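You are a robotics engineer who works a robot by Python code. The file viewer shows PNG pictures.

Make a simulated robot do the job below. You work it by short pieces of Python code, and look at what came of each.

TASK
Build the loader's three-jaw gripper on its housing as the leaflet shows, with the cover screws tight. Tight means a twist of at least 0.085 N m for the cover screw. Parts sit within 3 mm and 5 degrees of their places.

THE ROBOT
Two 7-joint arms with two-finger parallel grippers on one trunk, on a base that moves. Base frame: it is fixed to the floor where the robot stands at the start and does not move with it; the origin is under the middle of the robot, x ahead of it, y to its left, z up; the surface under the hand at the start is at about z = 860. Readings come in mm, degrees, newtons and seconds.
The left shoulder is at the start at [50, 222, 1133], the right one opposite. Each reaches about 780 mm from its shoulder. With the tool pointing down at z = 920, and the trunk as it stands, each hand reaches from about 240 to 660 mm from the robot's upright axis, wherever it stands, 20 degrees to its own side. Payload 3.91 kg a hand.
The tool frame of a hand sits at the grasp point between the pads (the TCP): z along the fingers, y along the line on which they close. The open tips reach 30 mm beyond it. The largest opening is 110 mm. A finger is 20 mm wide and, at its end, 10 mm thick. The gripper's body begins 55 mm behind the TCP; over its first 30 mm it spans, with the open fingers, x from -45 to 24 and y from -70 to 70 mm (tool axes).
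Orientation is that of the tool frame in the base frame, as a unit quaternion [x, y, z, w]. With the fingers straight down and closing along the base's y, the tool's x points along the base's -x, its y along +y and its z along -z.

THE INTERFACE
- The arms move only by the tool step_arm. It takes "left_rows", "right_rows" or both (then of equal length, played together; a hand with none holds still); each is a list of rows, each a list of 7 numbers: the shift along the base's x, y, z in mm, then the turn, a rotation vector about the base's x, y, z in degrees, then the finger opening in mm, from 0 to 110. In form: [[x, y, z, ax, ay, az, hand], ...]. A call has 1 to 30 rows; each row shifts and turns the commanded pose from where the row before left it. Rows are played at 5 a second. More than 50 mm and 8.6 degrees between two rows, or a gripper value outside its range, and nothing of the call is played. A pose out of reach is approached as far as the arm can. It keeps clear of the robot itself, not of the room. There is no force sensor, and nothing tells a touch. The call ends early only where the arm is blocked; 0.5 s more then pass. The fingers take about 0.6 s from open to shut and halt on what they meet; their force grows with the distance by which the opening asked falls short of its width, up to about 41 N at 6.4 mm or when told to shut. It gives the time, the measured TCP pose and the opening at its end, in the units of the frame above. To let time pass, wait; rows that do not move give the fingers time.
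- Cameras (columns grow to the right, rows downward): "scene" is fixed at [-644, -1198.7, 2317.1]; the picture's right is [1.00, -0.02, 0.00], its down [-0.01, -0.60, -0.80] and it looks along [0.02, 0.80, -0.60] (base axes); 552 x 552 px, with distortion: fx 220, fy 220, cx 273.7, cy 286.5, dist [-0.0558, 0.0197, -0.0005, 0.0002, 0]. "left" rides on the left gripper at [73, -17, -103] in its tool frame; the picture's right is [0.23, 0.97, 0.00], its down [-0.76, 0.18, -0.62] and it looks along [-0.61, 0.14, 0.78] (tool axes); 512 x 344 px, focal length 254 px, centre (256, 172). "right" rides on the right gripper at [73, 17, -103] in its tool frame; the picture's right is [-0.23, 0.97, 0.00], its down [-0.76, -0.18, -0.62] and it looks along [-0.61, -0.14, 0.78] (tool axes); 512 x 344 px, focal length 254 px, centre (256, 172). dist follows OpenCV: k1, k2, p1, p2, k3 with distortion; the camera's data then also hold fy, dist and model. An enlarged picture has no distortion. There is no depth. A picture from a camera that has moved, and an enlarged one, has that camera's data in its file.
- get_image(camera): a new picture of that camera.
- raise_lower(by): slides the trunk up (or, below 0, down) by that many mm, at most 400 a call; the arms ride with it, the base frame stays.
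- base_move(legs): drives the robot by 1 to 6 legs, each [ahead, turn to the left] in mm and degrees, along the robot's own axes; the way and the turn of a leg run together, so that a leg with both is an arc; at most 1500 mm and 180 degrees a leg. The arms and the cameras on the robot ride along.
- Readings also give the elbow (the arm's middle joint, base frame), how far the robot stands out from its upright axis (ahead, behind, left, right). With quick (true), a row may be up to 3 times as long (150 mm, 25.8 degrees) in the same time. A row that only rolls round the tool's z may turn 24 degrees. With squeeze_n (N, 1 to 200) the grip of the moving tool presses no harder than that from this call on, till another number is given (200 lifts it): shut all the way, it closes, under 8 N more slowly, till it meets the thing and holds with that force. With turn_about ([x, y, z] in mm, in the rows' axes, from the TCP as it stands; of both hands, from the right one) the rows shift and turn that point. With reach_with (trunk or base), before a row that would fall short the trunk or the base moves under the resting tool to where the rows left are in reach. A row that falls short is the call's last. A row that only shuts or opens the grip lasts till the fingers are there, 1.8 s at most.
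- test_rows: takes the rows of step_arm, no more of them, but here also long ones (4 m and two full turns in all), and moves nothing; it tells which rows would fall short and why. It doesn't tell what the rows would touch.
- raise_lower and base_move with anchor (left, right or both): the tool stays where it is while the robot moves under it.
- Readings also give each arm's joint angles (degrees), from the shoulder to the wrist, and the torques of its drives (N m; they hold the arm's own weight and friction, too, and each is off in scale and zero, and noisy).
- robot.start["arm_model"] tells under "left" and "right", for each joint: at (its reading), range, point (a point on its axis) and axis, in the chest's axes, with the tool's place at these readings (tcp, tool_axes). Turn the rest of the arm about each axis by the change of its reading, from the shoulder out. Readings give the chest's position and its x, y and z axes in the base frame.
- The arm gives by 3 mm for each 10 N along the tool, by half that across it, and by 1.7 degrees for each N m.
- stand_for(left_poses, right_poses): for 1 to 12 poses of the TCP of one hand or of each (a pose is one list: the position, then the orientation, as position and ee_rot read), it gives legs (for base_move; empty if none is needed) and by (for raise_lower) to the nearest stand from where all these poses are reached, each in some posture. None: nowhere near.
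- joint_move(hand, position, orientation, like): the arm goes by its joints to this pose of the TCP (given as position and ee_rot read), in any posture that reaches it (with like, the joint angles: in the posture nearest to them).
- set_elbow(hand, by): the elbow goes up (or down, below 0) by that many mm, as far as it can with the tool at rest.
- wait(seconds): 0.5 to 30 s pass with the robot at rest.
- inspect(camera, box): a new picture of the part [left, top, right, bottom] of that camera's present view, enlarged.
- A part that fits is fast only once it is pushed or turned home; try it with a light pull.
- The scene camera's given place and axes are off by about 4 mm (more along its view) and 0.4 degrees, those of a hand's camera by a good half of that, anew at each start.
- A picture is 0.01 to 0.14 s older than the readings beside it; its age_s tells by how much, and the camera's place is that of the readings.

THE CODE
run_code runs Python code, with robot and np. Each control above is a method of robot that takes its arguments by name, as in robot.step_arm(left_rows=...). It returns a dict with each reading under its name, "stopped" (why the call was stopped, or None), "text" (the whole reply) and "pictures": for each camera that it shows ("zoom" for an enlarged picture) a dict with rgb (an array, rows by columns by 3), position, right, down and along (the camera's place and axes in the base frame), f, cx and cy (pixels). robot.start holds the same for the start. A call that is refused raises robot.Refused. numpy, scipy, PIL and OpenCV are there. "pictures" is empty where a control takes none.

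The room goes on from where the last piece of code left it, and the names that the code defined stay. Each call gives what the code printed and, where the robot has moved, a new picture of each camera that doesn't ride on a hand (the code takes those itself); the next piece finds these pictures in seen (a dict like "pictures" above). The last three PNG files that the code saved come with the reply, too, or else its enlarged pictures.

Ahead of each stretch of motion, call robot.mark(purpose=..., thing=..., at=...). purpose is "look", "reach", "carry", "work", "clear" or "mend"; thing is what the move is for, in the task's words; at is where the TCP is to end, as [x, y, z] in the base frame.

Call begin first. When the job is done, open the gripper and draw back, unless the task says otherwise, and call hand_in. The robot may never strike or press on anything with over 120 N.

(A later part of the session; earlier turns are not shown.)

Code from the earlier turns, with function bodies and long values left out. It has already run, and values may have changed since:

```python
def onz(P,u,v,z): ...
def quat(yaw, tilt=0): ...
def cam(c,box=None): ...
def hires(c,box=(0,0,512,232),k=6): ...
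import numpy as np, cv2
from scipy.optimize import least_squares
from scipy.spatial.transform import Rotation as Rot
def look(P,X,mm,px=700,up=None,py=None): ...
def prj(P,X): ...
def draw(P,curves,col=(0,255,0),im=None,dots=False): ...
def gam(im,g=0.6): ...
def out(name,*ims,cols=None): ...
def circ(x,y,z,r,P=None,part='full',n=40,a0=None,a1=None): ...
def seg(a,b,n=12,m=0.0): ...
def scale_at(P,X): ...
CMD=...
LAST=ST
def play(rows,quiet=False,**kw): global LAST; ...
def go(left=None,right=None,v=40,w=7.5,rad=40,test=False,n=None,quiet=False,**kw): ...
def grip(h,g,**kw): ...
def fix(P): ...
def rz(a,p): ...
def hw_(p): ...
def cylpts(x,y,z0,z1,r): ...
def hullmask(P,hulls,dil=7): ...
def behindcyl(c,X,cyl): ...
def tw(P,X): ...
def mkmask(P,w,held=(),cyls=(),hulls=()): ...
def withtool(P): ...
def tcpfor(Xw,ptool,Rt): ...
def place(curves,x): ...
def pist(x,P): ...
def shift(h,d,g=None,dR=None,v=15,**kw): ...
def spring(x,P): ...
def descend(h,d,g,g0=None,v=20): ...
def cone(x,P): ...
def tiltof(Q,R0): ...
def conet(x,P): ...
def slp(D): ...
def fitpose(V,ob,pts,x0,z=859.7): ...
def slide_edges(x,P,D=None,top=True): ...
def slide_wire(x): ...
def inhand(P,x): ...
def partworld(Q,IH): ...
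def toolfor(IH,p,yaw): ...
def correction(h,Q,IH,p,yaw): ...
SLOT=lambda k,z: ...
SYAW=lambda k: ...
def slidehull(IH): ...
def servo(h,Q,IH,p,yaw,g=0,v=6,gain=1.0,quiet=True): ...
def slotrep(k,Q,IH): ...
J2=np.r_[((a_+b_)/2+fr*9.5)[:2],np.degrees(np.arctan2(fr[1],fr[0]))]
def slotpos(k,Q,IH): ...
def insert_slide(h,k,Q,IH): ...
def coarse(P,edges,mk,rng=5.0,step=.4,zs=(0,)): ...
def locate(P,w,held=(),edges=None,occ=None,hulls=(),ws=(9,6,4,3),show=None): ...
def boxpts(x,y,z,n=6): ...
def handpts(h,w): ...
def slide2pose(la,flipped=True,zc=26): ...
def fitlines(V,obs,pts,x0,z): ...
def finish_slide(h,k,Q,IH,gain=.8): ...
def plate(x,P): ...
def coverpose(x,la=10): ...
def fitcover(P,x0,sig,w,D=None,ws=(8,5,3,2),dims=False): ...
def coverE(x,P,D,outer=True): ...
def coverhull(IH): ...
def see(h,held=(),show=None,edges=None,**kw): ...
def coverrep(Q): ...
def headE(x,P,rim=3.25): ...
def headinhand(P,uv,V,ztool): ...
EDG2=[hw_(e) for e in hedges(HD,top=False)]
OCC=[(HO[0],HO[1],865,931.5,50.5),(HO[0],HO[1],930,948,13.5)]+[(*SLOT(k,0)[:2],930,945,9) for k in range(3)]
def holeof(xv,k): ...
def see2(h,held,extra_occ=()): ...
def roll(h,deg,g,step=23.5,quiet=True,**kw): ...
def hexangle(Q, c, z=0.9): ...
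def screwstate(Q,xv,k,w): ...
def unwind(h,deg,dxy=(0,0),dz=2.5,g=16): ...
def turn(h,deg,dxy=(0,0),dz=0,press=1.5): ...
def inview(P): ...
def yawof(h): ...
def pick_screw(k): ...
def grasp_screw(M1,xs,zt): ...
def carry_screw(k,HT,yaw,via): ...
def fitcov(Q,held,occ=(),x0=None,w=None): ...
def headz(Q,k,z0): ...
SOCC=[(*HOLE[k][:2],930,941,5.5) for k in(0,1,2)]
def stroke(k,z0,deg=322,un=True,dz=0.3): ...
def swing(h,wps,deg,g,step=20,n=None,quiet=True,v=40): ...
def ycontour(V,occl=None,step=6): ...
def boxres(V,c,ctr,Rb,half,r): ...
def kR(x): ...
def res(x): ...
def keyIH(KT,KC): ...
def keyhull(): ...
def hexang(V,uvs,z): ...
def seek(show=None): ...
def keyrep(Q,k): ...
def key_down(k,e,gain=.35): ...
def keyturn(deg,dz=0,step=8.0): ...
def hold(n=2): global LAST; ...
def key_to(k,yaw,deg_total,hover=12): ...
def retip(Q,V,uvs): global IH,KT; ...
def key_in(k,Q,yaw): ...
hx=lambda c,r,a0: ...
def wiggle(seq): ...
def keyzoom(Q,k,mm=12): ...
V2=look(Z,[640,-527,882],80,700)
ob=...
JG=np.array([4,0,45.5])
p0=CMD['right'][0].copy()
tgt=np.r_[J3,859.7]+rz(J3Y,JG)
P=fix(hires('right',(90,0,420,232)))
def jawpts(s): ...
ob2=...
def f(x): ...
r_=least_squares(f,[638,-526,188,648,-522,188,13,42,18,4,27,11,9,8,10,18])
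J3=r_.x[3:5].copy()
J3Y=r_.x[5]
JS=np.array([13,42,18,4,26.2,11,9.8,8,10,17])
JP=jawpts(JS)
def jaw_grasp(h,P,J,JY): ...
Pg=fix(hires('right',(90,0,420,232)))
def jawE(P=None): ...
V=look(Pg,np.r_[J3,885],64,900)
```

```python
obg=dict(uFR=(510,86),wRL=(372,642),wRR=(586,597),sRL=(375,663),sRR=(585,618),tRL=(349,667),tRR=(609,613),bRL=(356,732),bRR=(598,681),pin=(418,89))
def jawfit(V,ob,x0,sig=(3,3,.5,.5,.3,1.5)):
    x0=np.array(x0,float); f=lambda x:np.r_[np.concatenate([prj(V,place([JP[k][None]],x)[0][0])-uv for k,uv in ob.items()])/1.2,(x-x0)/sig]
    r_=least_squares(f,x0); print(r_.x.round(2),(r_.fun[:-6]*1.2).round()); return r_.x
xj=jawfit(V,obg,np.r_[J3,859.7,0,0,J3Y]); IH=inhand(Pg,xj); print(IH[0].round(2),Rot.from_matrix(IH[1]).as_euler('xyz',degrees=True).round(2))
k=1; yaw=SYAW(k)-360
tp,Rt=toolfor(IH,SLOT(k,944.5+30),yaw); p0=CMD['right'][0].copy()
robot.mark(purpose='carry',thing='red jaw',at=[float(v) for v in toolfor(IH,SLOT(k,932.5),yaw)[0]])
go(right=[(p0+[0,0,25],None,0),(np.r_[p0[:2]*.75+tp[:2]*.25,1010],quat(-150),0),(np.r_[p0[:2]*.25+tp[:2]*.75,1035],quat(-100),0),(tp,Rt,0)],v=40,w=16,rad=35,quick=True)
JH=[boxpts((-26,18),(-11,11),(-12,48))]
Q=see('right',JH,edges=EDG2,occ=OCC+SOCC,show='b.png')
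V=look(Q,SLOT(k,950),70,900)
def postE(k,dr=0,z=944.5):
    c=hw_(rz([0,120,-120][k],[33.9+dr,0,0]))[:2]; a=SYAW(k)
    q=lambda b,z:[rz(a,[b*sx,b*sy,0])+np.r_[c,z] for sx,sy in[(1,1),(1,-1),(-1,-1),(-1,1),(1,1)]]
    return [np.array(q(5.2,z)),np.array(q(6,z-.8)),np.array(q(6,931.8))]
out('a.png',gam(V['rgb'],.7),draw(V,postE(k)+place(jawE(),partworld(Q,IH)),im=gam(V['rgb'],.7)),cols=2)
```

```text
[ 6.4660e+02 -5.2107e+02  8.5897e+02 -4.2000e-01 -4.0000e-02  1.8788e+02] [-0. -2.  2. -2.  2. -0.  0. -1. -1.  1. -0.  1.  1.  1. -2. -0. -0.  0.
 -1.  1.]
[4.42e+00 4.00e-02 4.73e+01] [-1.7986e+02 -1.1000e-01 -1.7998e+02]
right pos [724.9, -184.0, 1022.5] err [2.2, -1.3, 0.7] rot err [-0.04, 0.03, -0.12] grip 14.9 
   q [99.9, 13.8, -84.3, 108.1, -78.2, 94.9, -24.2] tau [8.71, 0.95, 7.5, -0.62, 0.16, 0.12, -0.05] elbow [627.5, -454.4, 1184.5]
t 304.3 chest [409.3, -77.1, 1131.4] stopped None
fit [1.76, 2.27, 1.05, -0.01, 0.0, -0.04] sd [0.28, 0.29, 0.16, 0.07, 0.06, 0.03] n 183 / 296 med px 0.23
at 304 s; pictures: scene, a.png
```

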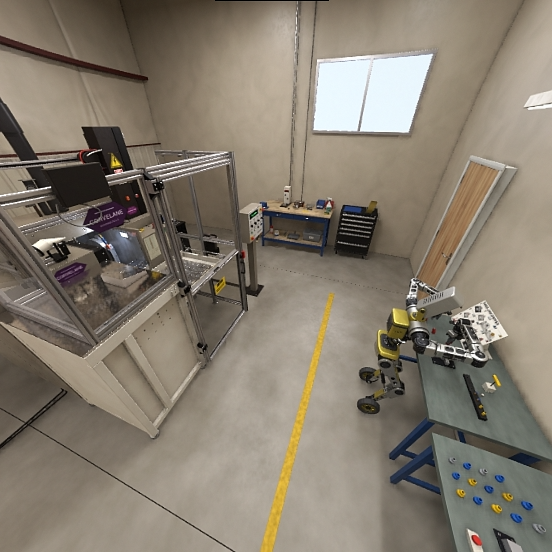

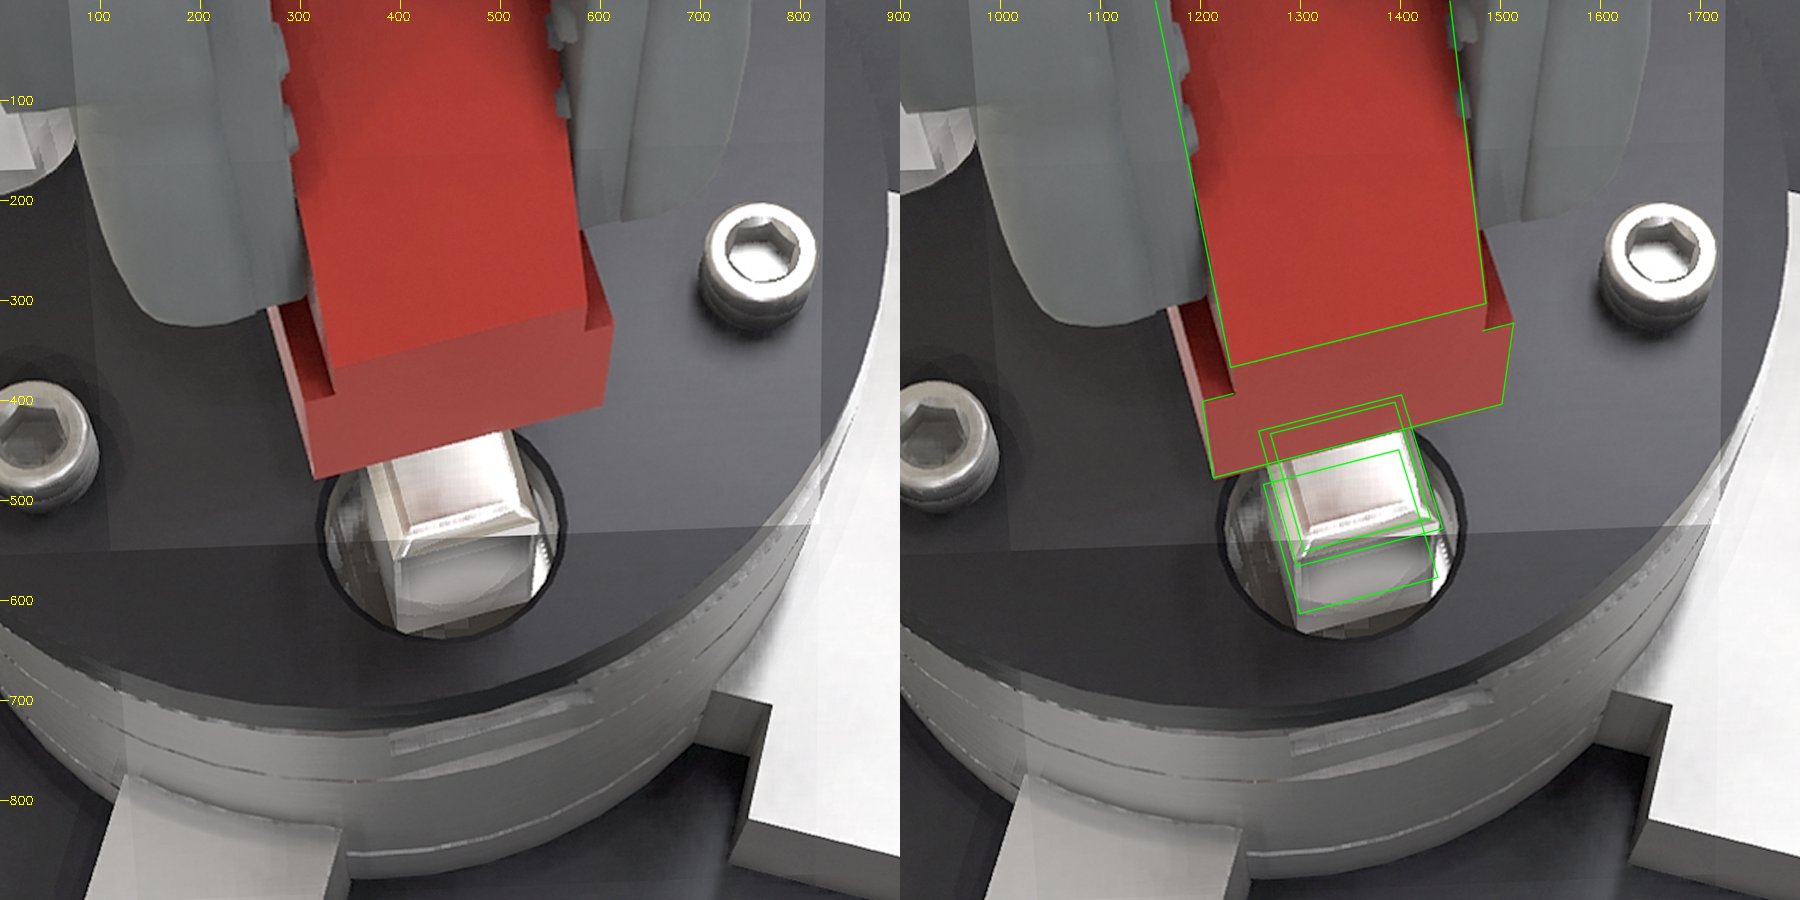

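```python
V=look(Q,SLOT(1,938),26,900)
print(partworld(Q,IH).round(2),SLOT(1,944.5))
out('a.png',V['rgb'],draw(V,postE(1)),cols=2)
```

```text
[ 7.2408e+02 -1.7874e+02  9.7540e+02 -2.1000e-01  9.0000e-02 -8.1640e+01] [ 722.02197165 -178.44189242  944.5       ]
at 304 s; pictures: a.png
```

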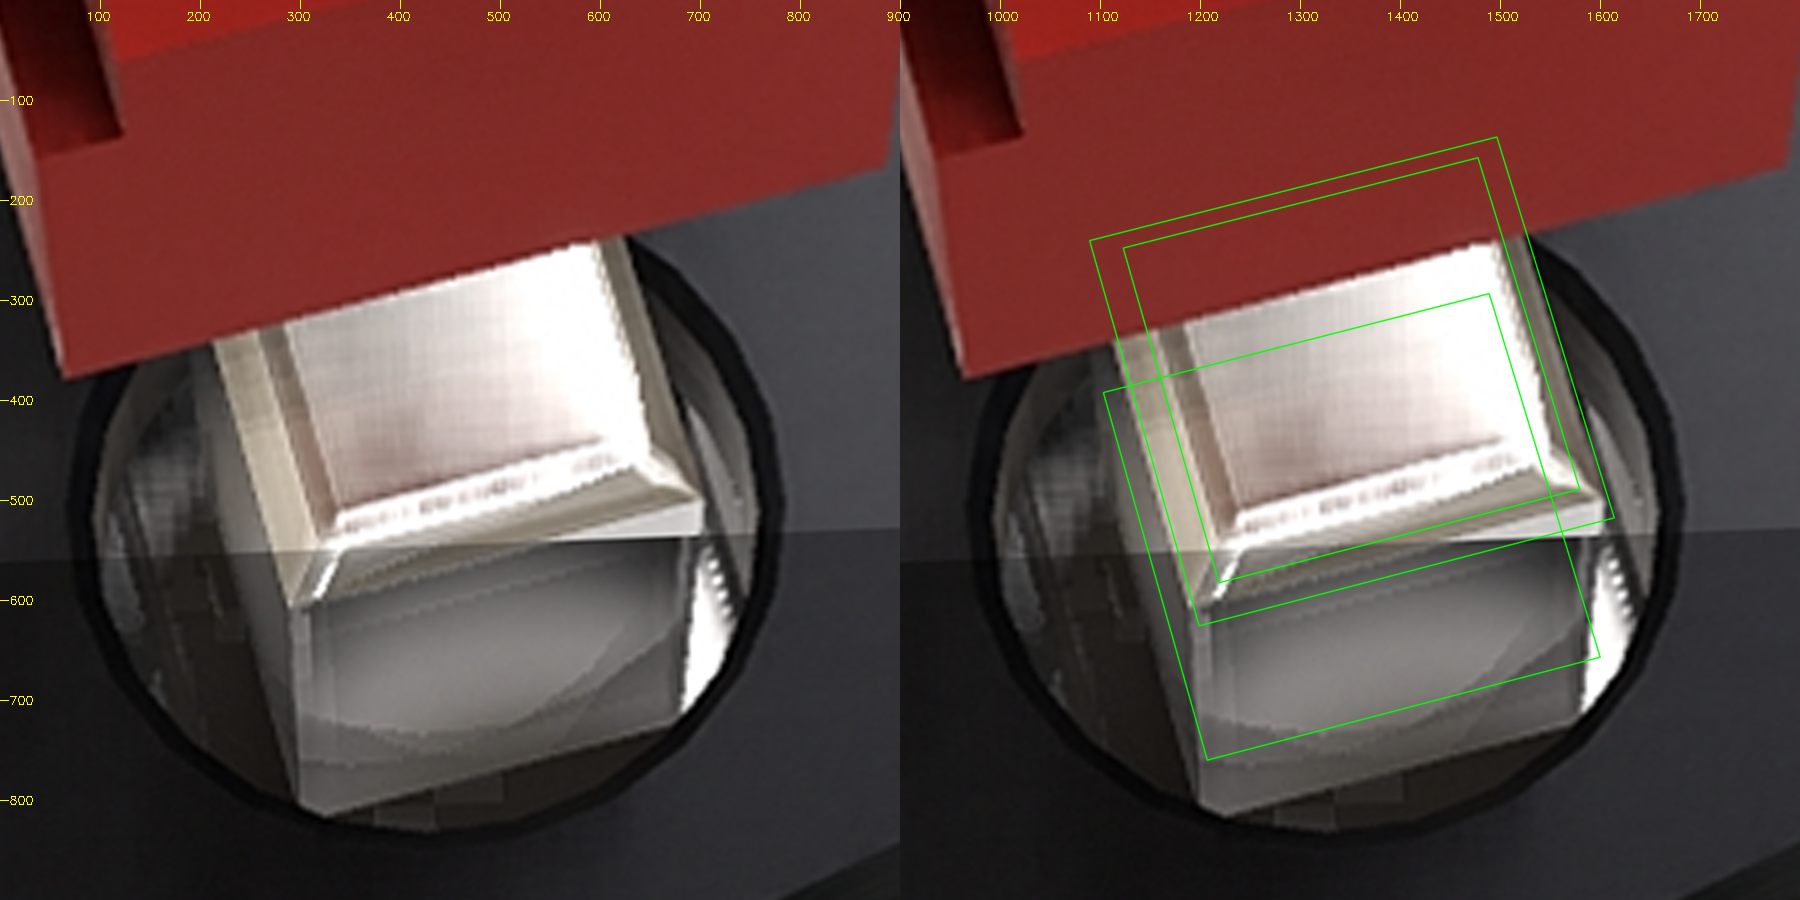

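```python
def inslot(k,X): return rz(-SYAW(k),np.asarray(X)-SLOT(k,0))
for z in (943,943.7,944.5): print(z,[inslot(1,onz(V,*uv,z)).round(2) for uv in [(290,608),(703,498),(213,342),(621,236)]])
for z in (924,925,926): print(z,[inslot(1,onz(V,*uv,z)).round(2) for uv in [(325,817),(677,722)]])
out('a.png',V2['rgb'][::4,::4])
```

```text
943 [array([ -5.18,   6.06, 943.  ]), array([ -5.1 ,  -5.95, 943.  ]), array([  3.11,   6.1 , 943.  ]), array([  3.16,  -5.92, 943.  ])]
943.7 [array([ -5.42,   6.11, 943.7 ]), array([ -5.35,  -5.86, 943.7 ]), array([  2.83,   6.15, 943.7 ]), array([  2.88,  -5.82, 943.7 ])]
944.5 [array([ -5.7 ,   6.17, 944.5 ]), array([ -5.63,  -5.75, 944.5 ]), array([  2.52,   6.2 , 944.5 ]), array([  2.57,  -5.72, 944.5 ])]
924 [array([ -5.38,   5.43, 924.  ]), array([ -5.3 ,  -5.73, 924.  ])]
925 [array([ -5.69,   5.5 , 925.  ]), array([ -5.62,  -5.61, 925.  ])]
926 [array([ -6.01,   5.56, 926.  ]), array([ -5.93,  -5.49, 926.  ])]
at 304 s; pictures: a.png
```

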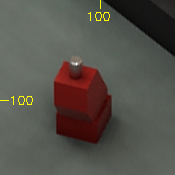

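```python
POST={1:SLOT(1,0)+rz(SYAW(1),[.45,.12,0])}
def jrep(h,Q,k):
    x=partworld(Q,IH); e=x[:2]-POST[k][:2]; print('jaw - post',e.round(2),'base z',x[2].round(2),'tilt',x[3:5].round(2),'dyaw',round((x[5]-SYAW(k)+180)%360-180,2),'cmd z',(CMD[h][0][2]-IH[0][2]).round(2),'tau',LAST[h+'_joint torques']); return e,x
def jsee(h): return see(h,JH,edges=EDG2,occ=OCC+SOCC)
def jhover(h,Q,k,yaw,z=947.5,gain=.85):
    tp,Rt=correction(h,Q,IH,np.r_[POST[k][:2],z],yaw); p0=CMD[h][0].copy(); tp[:2]=p0[:2]+gain*(tp-p0)[:2]
    go(**{h:[(np.r_[tp[:2],p0[2]*.4+tp[2]*.6],Rt,0),(tp,Rt,0)]},v=11,rad=4,quiet=True)
    Q=jsee(h); return Q,jrep(h,Q,k)
Q,(e,x)=jhover('right',Q,1,SYAW(1)-360+.2)
V=look(Q,SLOT(1,942),40,700); out('a.png',draw(V,postE(1,-.45)+place(jawE(),x),im=gam(V['rgb'],.8)))
```

```text
fit [0.5, 2.01, 0.04, -0.02, 0.07, 0.02] sd [0.24, 0.24, 0.14, 0.07, 0.05, 0.02] n 191 / 322 med px 0.28
jaw - post [-1.65 -0.05] base z 948.9 tilt [0.26 0.12] dyaw 0.33 cmd z 946.6 tau [8.27, 0.17, 7.27, -0.99, -0.09, -0.1, -0.06]
at 305 s; pictures: scene, a.png
```

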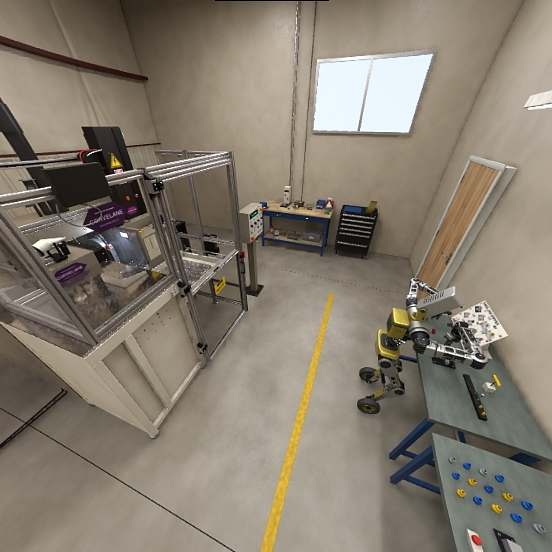

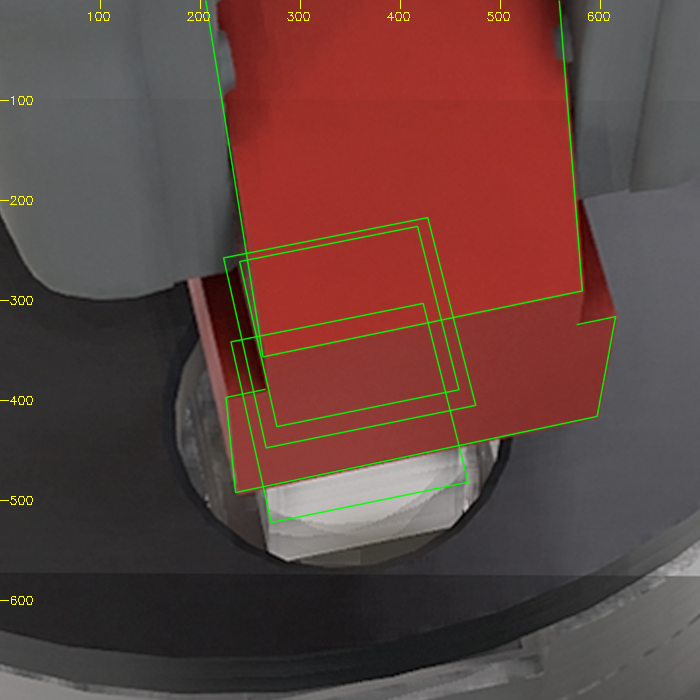

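```python
def jstep(h,k,e,gain,dz,first=.4,v=3):
    p0=CMD[h][0].copy(); go(**{h:[(p0+np.r_[-e[:2]*gain,dz*first],None,0),(p0+np.r_[-e[:2]*gain,dz],None,0)]},v=v,rad=.3,quiet=True)
    Q=jsee(h); return Q,jrep(h,Q,k)
Q,(e,x)=jstep('right',1,e,.55,-2.2,v=2)
if np.linalg.norm(e)<.9:
    Q,(e,x)=jstep('right',1,e,.5,941-x[2],first=.2,v=3)
V=look(Q,SLOT(1,942),40,700); out('a.png',draw(V,postE(1,-.45)+place(jawE(),x),im=gam(V['rgb'],.8)))
```

```text
fit [1.86, 1.85, 0.94, -0.07, 0.17, 0.03] sd [0.23, 0.23, 0.13, 0.06, 0.05, 0.02] n 191 / 322 med px 0.30
jaw - post [ 0.14 -0.14] base z 946.52 tilt [0.25 0.15] dyaw 0.32 cmd z 944.4 tau [8.91, -0.22, 7.68, -0.64, -0.05, -0.04, -0.05]
fit [1.62, -0.29, 0.49, -0.03, 0.04, -0.06] sd [0.22, 0.23, 0.13, 0.06, 0.05, 0.02] n 183 / 296 med px 0.28
jaw - post [ 0.92 -0.2 ] base z 941.2 tilt [0.32 0.26] dyaw 0.33 cmd z 938.88 tau [8.42, -0.31, 7.8, -0.95, -0.23, -0.11, -0.08]
at 307 s; pictures: scene, a.png
```

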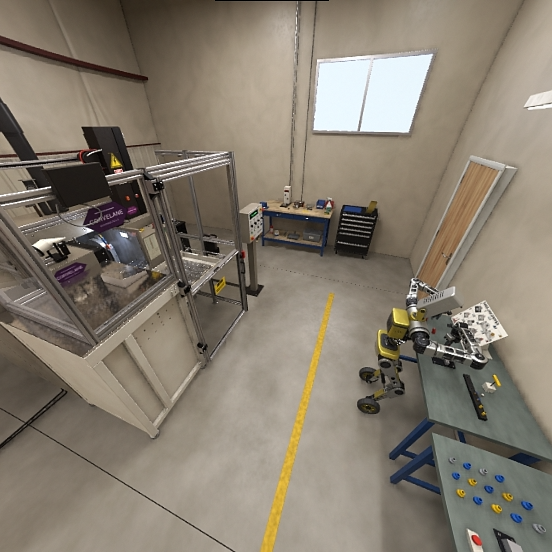

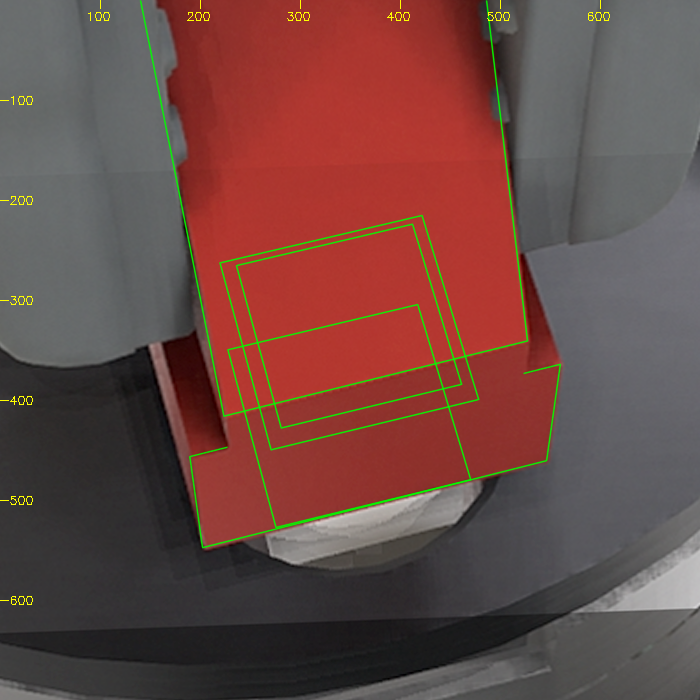

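```python
Q,(e,x)=jstep('right',1,e,.5,932.5-x[2],first=.3,v=4)
V=look(Q,SLOT(1,940),40,700); out('a.png',draw(V,place(jawE(),x),im=gam(V['rgb'],.8)))
```

```text
fit [2.22, 1.32, 0.69, -0.02, 0.02, 0.04] sd [0.21, 0.22, 0.13, 0.06, 0.05, 0.02] n 183 / 296 med px 0.27
jaw - post [ 0.25 -0.08] base z 933.74 tilt [0.36 0.17] dyaw 0.33 cmd z 930.18 tau [8.03, 0.33, 6.72, -0.1, -0.17, -0.15, -0.02]
at 308 s; pictures: scene, a.png
```

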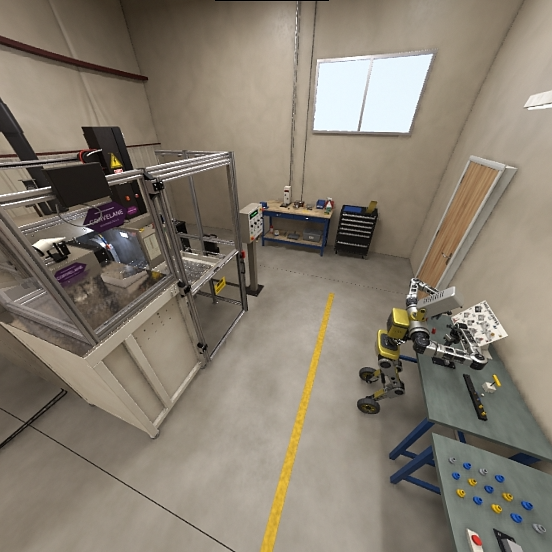

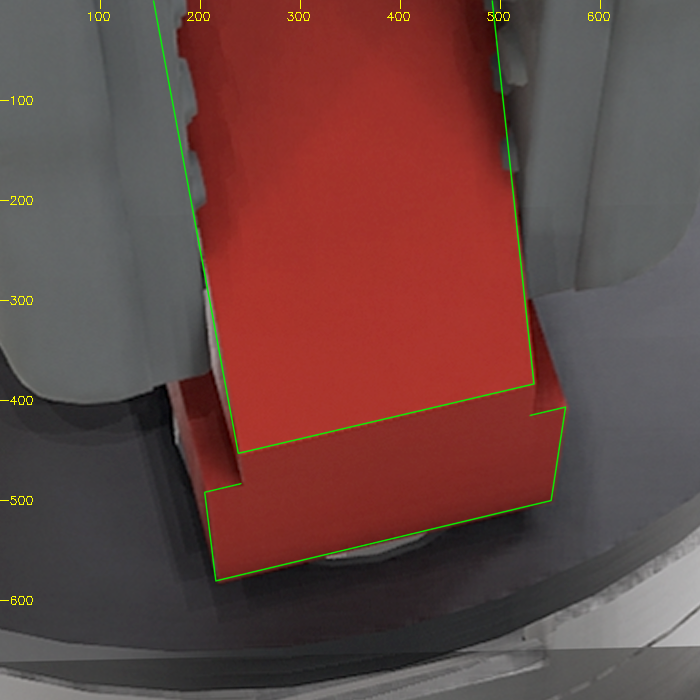

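```python
robot.mark(purpose='work',thing='red jaw, press home',at=[float(v) for v in CMD['right'][0]])
Q,(e,x)=jstep('right',1,e*0,.5,-6,first=.5,v=2.5)
V=look(Q,SLOT(1,940),40,700); out('a.png',draw(V,place(jawE(),x),im=gam(V['rgb'],.8)))
```

```text
fit [1.55, 0.09, -0.01, 0.02, 0.06, 0.0] sd [0.21, 0.22, 0.13, 0.06, 0.05, 0.02] n 183 / 296 med px 0.27
jaw - post [ 0.21 -0.12] base z 932.64 tilt [ 0.09 -0.16] dyaw 0.31 cmd z 924.18 tau [4.78, -0.13, 1.86, -0.28, -0.25, -0.52, -0.01]
at 309 s; pictures: scene, a.png
```

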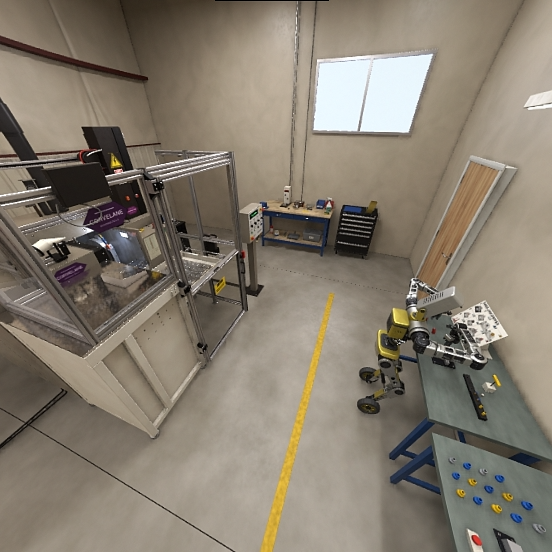

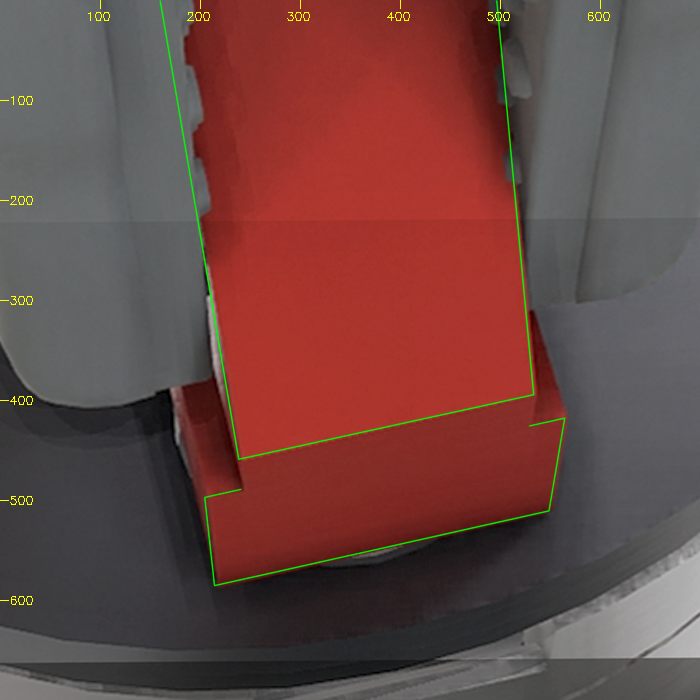

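```python
robot.mark(purpose='work',thing='red jaw, light pull',at=[float(v) for v in CMD['right'][0]+[0,0,9]])
Q,(e,x)=jstep('right',1,e*0,.5,9,first=.5,v=4)
V=look(Q,SLOT(1,940),40,700); out('a.png',draw(V,place(jawE(),x),im=gam(V['rgb'],.8)))
```

```text
fit [1.38, 1.55, 1.78, -0.02, 0.06, -0.07] sd [0.21, 0.22, 0.13, 0.07, 0.05, 0.02] n 182 / 296 med px 0.28
jaw - post [ 0.09 -0.12] base z 933.14 tilt [0.18 0.1 ] dyaw 0.33 cmd z 933.18 tau [10.31, 0.76, 9.19, -0.18, 0.06, 0.19, 0.01]
at 310 s; pictures: scene, a.png
```

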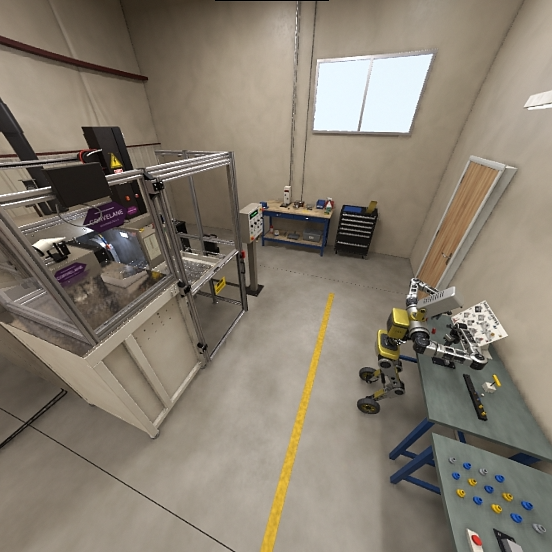

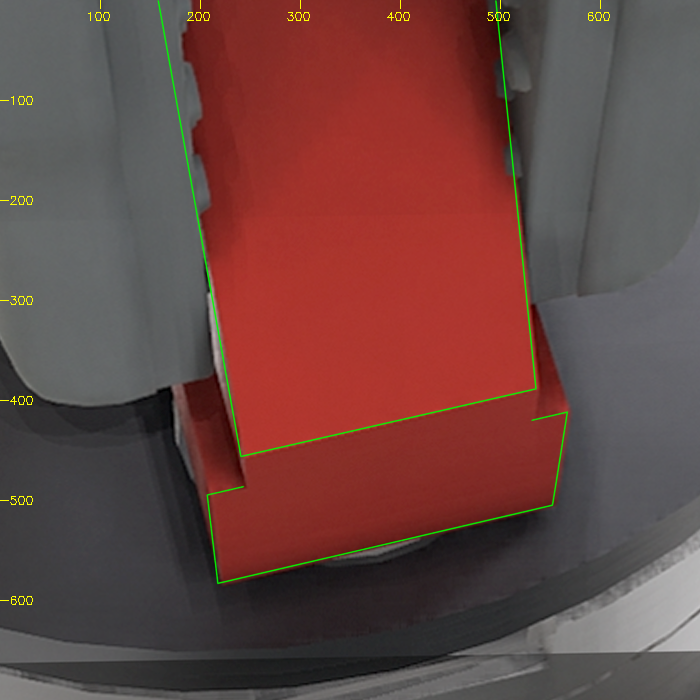

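```python
robot.mark(purpose='clear',thing='red jaw',at=[722,-184,1026])
play({'right':[[0,0,-1.5,0,0,0,10],[0,0,0,0,0,0,30]]},quiet=True)
p0=CMD['right'][0].copy(); T3=np.array([791.2,-528.0])
robot.mark(purpose='reach',thing='white tip',at=[791,-528,940])
go(right=[(p0+[0,0,12],None,30),(p0+[0,0,56],None,30),(np.r_[(p0[:2]+T3)/2-[10,0],1035],quat(-142),30),(np.r_[T3-[6,-10],985],quat(-196),30),(np.r_[T3,938],quat(-201.6),30)],v=40,w=16,rad=20,quick=True)
PT3=fix(hires('right',(90,0,420,232)))
V=look(PT3,np.r_[T3,868],40,700)
Z=cam('scene',[432,335,456,359]); Vs=look(Z,[715,-217,950],150,700)
out('a.png',V['rgb'],gam(Vs['rgb'],.8),cols=2)
```

```text
right pos [791.4, -531.1, 937.3] err [0.2, -3.1, -0.7] rot err [-0.25, -0.07, -0.19] grip 29.8 
   q [92.1, 46.9, -94.6, 80.1, -88.3, 87.3, 33.9] tau [10.74, -0.12, 7.65, -0.11, -0.03, 0.02, 0.02] elbow [510.3, -570.3, 1142.2]
t 313.9 chest [409.9, -76.2, 1136.2] stopped None
at 314 s; pictures: scene, a.png
```

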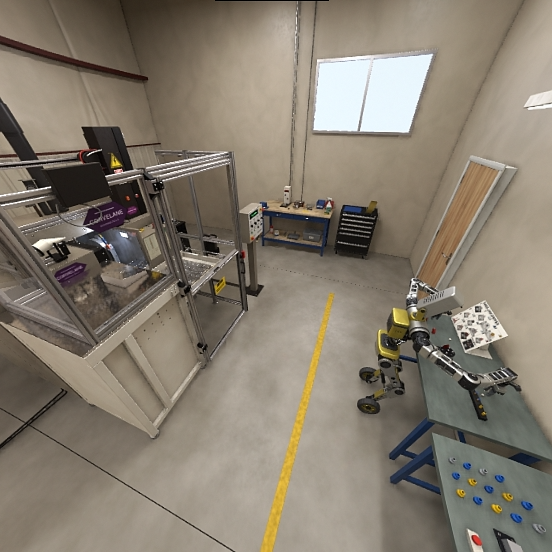

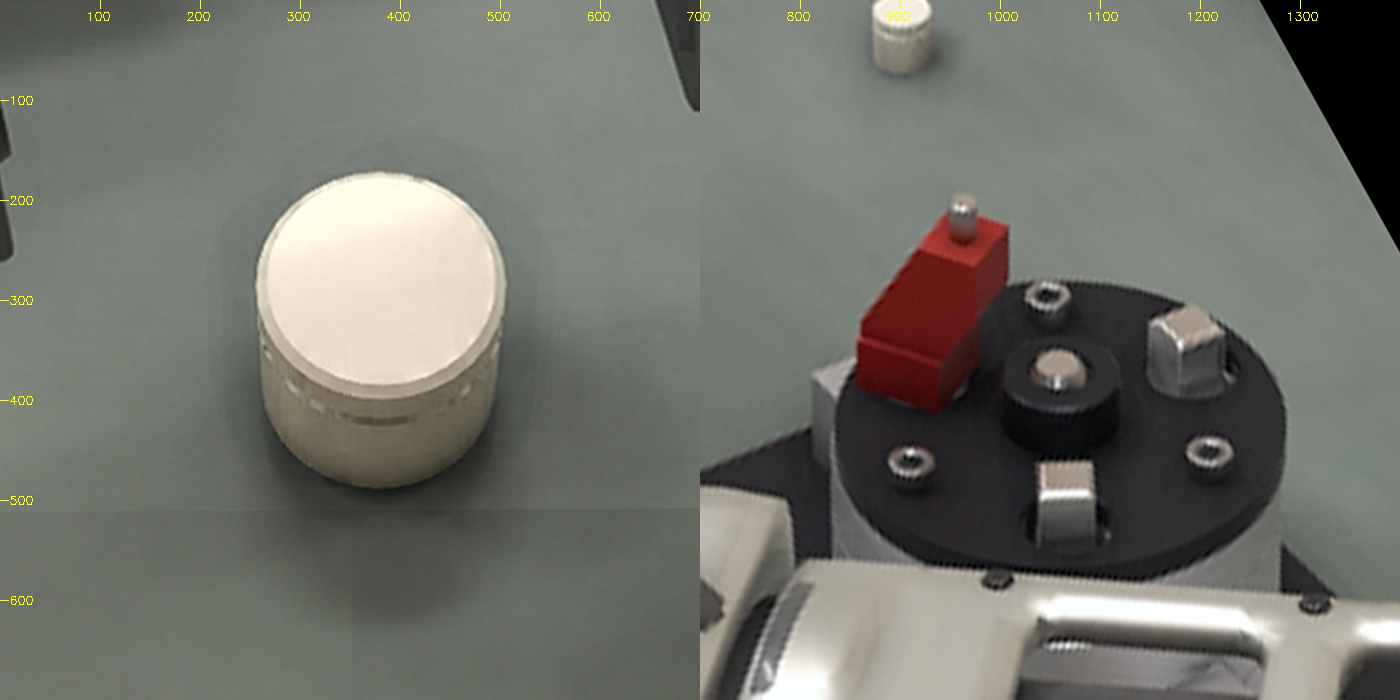

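```python
P=fix(hires('left',(60,0,470,344)))
V=look(P,np.r_[J2[:2],882],70,800); V1=look(P,[807,179,882],90,800)
out('a.png',draw(V,place(jawE(),np.r_[J2[:2],859.7,0,0,86.45]),im=gam(V['rgb'],.7)),gam(V1['rgb'],.7),cols=2)
```

```text
at 314 s; pictures: a.png
```

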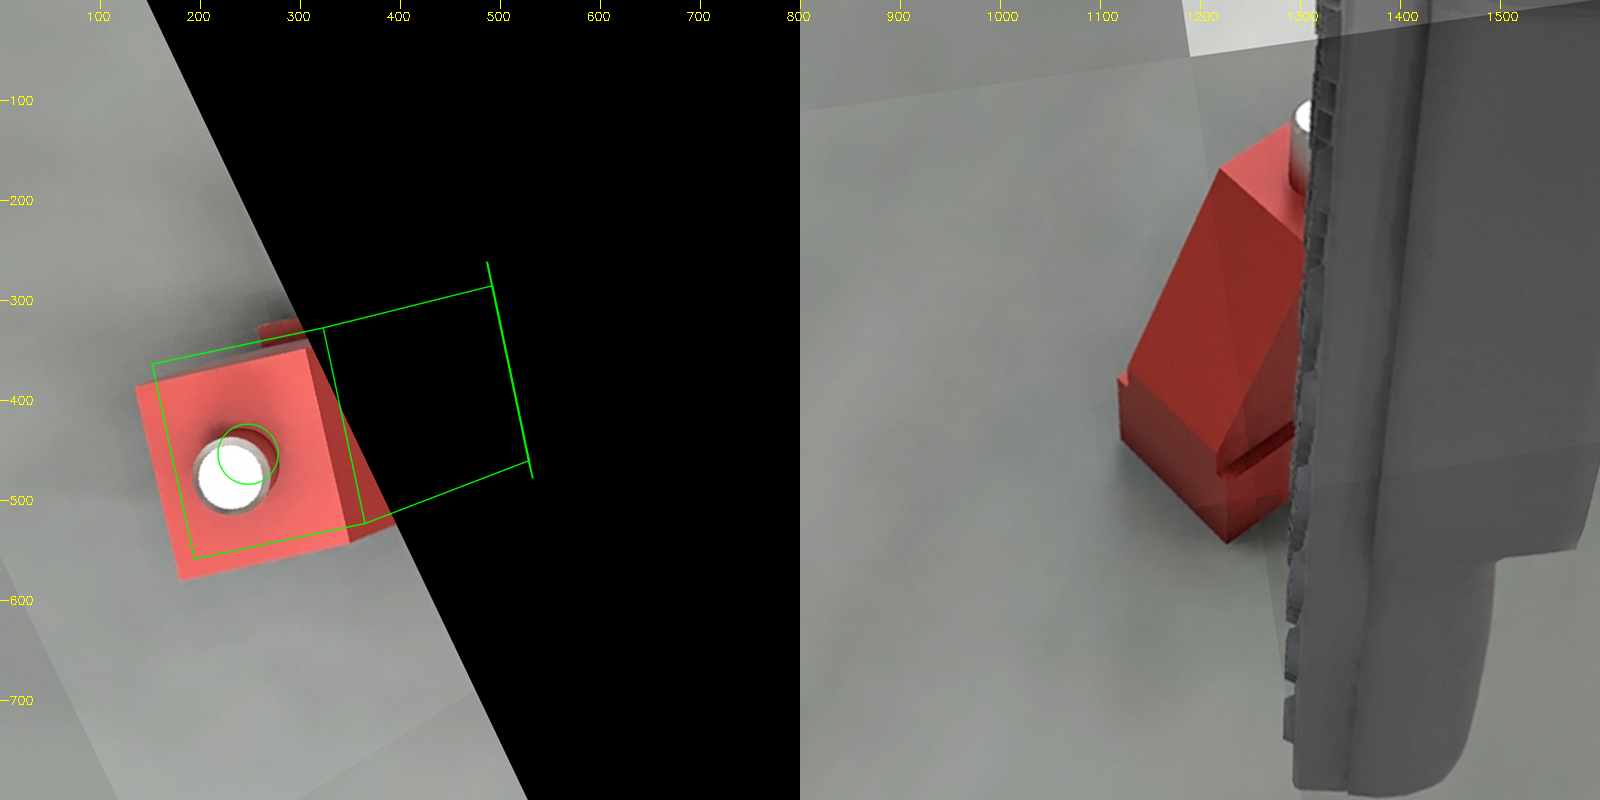

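```python
def nearest(V,uvs,x,keys):
    pr={k:prj(V,place([JP[k][None]],np.array(x,float))[0][0]) for k in keys}
    return {min(pr,key=lambda k:np.linalg.norm(pr[k]-uv)):uv for uv in uvs}
ob=nearest(V,[(135,386),(306,348),(349,543),(180,581)],np.r_[J2[:2],859.7,0,0,86.45],['uFR','uFL','uRR','uRL']); ob['pin']=(231,477)
x2=fitpose(V,ob,JP,[792,31,86.45])
x1=fitpose(V1,dict(uRL=(420,169),wRL=(328,372),tRL=(318,378),bRL=(320,440),bRR=(427,544),wRR=(417,452),tRR=(427,478)),JP,[807,179,45])
J2=x2[:2];J2Y=x2[2];J1=x1[:2];J1Y=x1[2]
tgt=np.r_[J2,859.7]+rz(J2Y,JG); d=tgt-P['tp']; p0=CMD['left'][0].copy(); Rt=quat(J2Y)*Rot.from_matrix(P['tR']).inv()*CMD['left'][1]
robot.mark(purpose='reach',thing='red jaw',at=[float(v) for v in tgt])
go(left=[(p0+d*[1,1,0]+[0,0,d[2]+40],Rt,34),(p0+d,Rt,27)],v=26,rad=18,quiet=True)
grip('left',0,squeeze_n=200)
Pg=fix(hires('left',(90,0,420,232)))
V=look(Pg,np.r_[J2,885],64,900)
out('a.png',gam(V['rgb'],.7),draw(V,place(jawE(),np.r_[J2,859.7,0,0,J2Y]),im=gam(V['rgb'],.7)),cols=2)
```

```text
[790.83  32.97  87.07] [ 0.  0. -0.  0.  1.  0. -0. -0. -0. -1.]
[811.47 187.81  39.86] [-1. -3. -1. -4. -1. -1. -0. -1.  1.  0.  1.  2.  2.  6.]
left pos [791.4, 34.4, 903.1] err [-3.6, -0.1, 1.6] rot err [-0.28, -0.05, 0.12] grip 15.1 
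   q [104.5, 66.6, -115.5, 133.2, -94.4, 77.2, -6.1] tau [9.21, -1.08, 5.24, -0.24, -0.01, -0.21, -0.11] elbow [755.2, 314.5, 1159.5]
t 316.5 chest [409.4, -76.9, 1133.1] stopped None
at 317 s; pictures: scene, a.png
```

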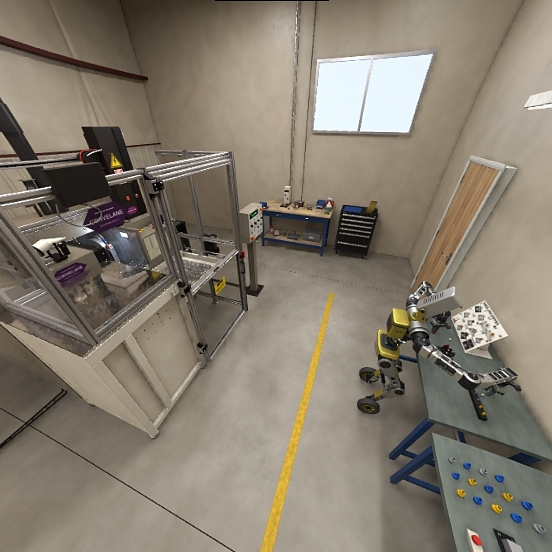

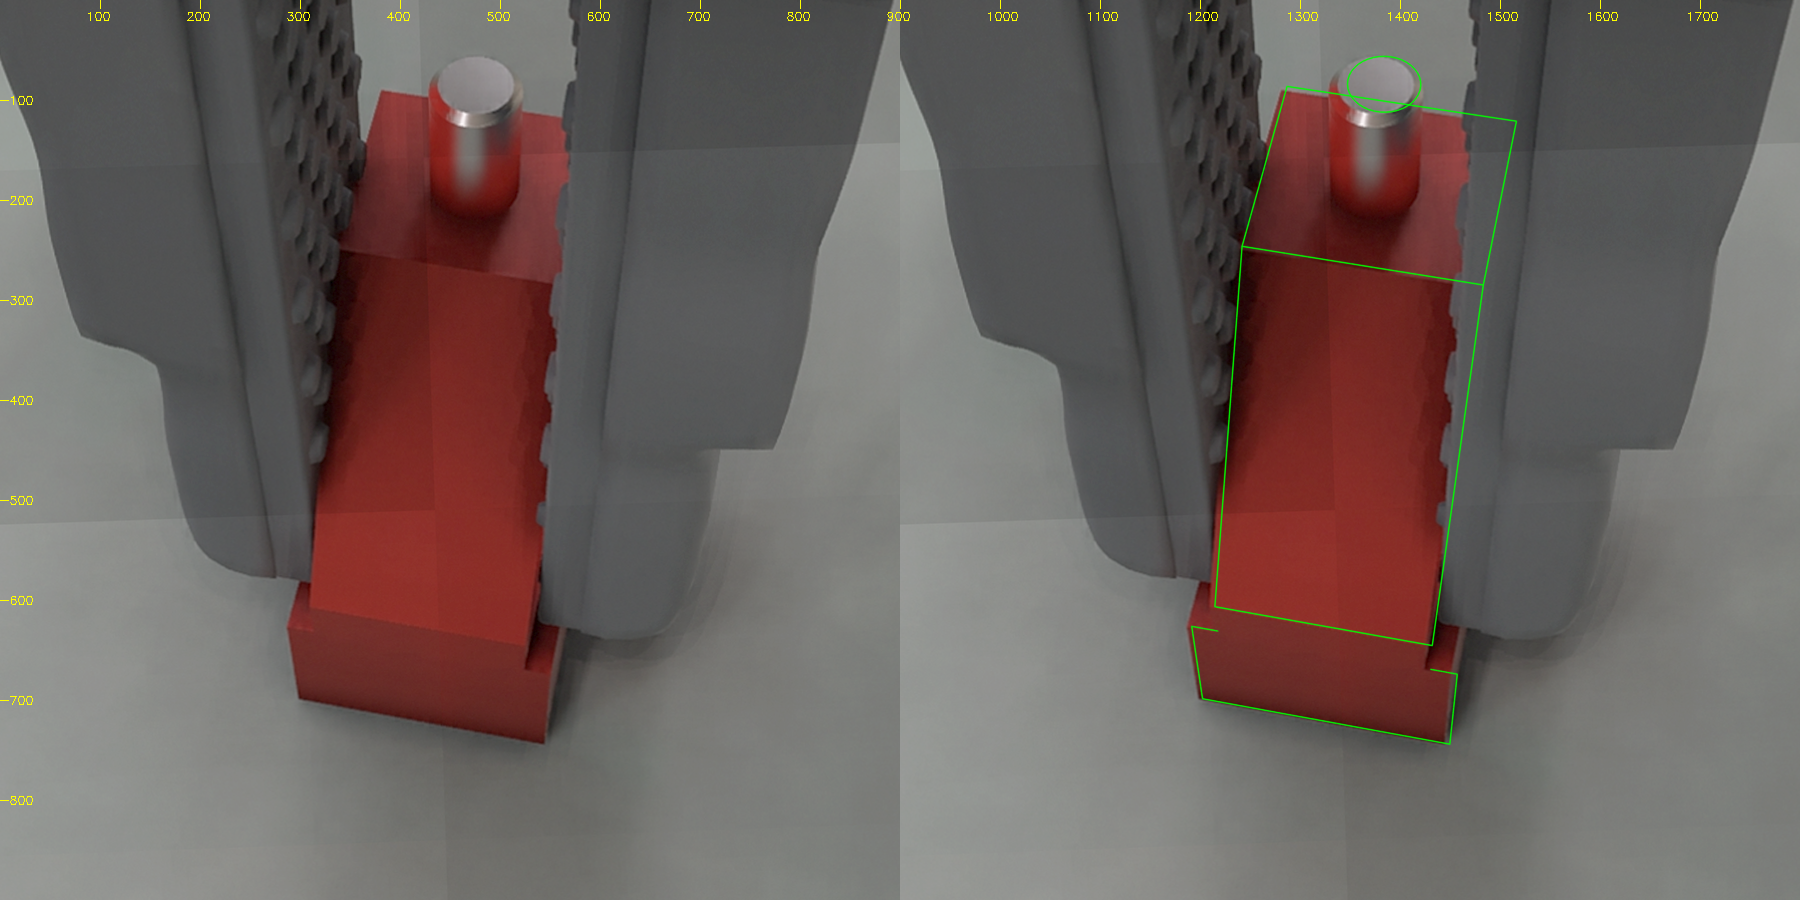

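```python
obg=dict(uFL=(381,91),wRL=(310,606),wRR=(526,645),sRR=(525,668),tRL=(287,627),tRR=(552,673),bRL=(299,698),bRR=(545,744),pin=(476,85))
xj=jawfit(V,obg,np.r_[J2,859.7,0,0,J2Y]); IH=inhand(Pg,xj); print(IH[0].round(2),Rot.from_matrix(IH[1]).as_euler('xyz',degrees=True).round(2))
k=0; yaw=SYAW(k); LOFF=np.array([-1,1.5,2.5])
tp,Rt=toolfor(IH,SLOT(k,944.5+32)-LOFF,yaw); p0=CMD['left'][0].copy()
robot.mark(purpose='carry',thing='red jaw',at=[float(v) for v in toolfor(IH,SLOT(k,932.8),yaw)[0]])
go(left=[(p0+[0,0,25],None,0),(np.r_[792,-40,1005],quat(112),0),(np.r_[785,-160,1032],quat(146),0),(tp,Rt,0)],v=40,w=16,rad=35,quick=True)
def jawhull(k): 
    return place([np.array(list(JP.values())+[[11+3*a,3*b,52] for a in(-1,1) for b in (-1,1)])*[1.05,1.1,1]],np.r_[SLOT(k,932.8),0,0,SYAW(k)])[0]
HULLS=[jawhull(1)]
def jsee(h): return see(h,JH,edges=EDG2,occ=OCC+SOCC,hulls=HULLS)
Q=jsee('left')
V=look(Q,SLOT(k,938),30,900); print(partworld(Q,IH).round(2))
out('a.png',V['rgb'],draw(V,postE(k)+place(jawE(),partworld(Q,IH))),cols=2)
```

```text
[ 7.9043e+02  3.3230e+01  8.5899e+02 -1.6000e-01 -1.5000e-01  8.7120e+01] [-0. -2.  0.  1.  0. -0. -0.  1.  0. -1. -0.  0. -0.  1. -0. -0.  0.  1.]
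[ 2.73  0.15 44.5 ] [-179.98   -0.2   179.96]
left pos [753.4, -224.4, 1020.3] err [-3.8, 0.4, 1.8] rot err [-0.09, -0.18, -0.09] grip 15.1 
   q [116.0, 11.7, -103.9, 99.4, -65.7, 78.5, 81.4] tau [13.32, 2.2, 6.04, -2.38, -0.07, -0.19, -0.15] elbow [803.3, 54.2, 1259.0]
t 319.1 chest [409.9, -76.1, 1134.0] stopped None
fit [3.41, -0.67, -0.69, -0.1, -0.05, -0.05] sd [0.3, 0.3, 0.15, 0.06, 0.07, 0.03] n 177 / 290 med px 0.21
[ 7.5794e+02 -2.2558e+02  9.7587e+02 -1.6000e-01 -3.0000e-02  1.5832e+02]
at 319 s; pictures: scene, a.png
```

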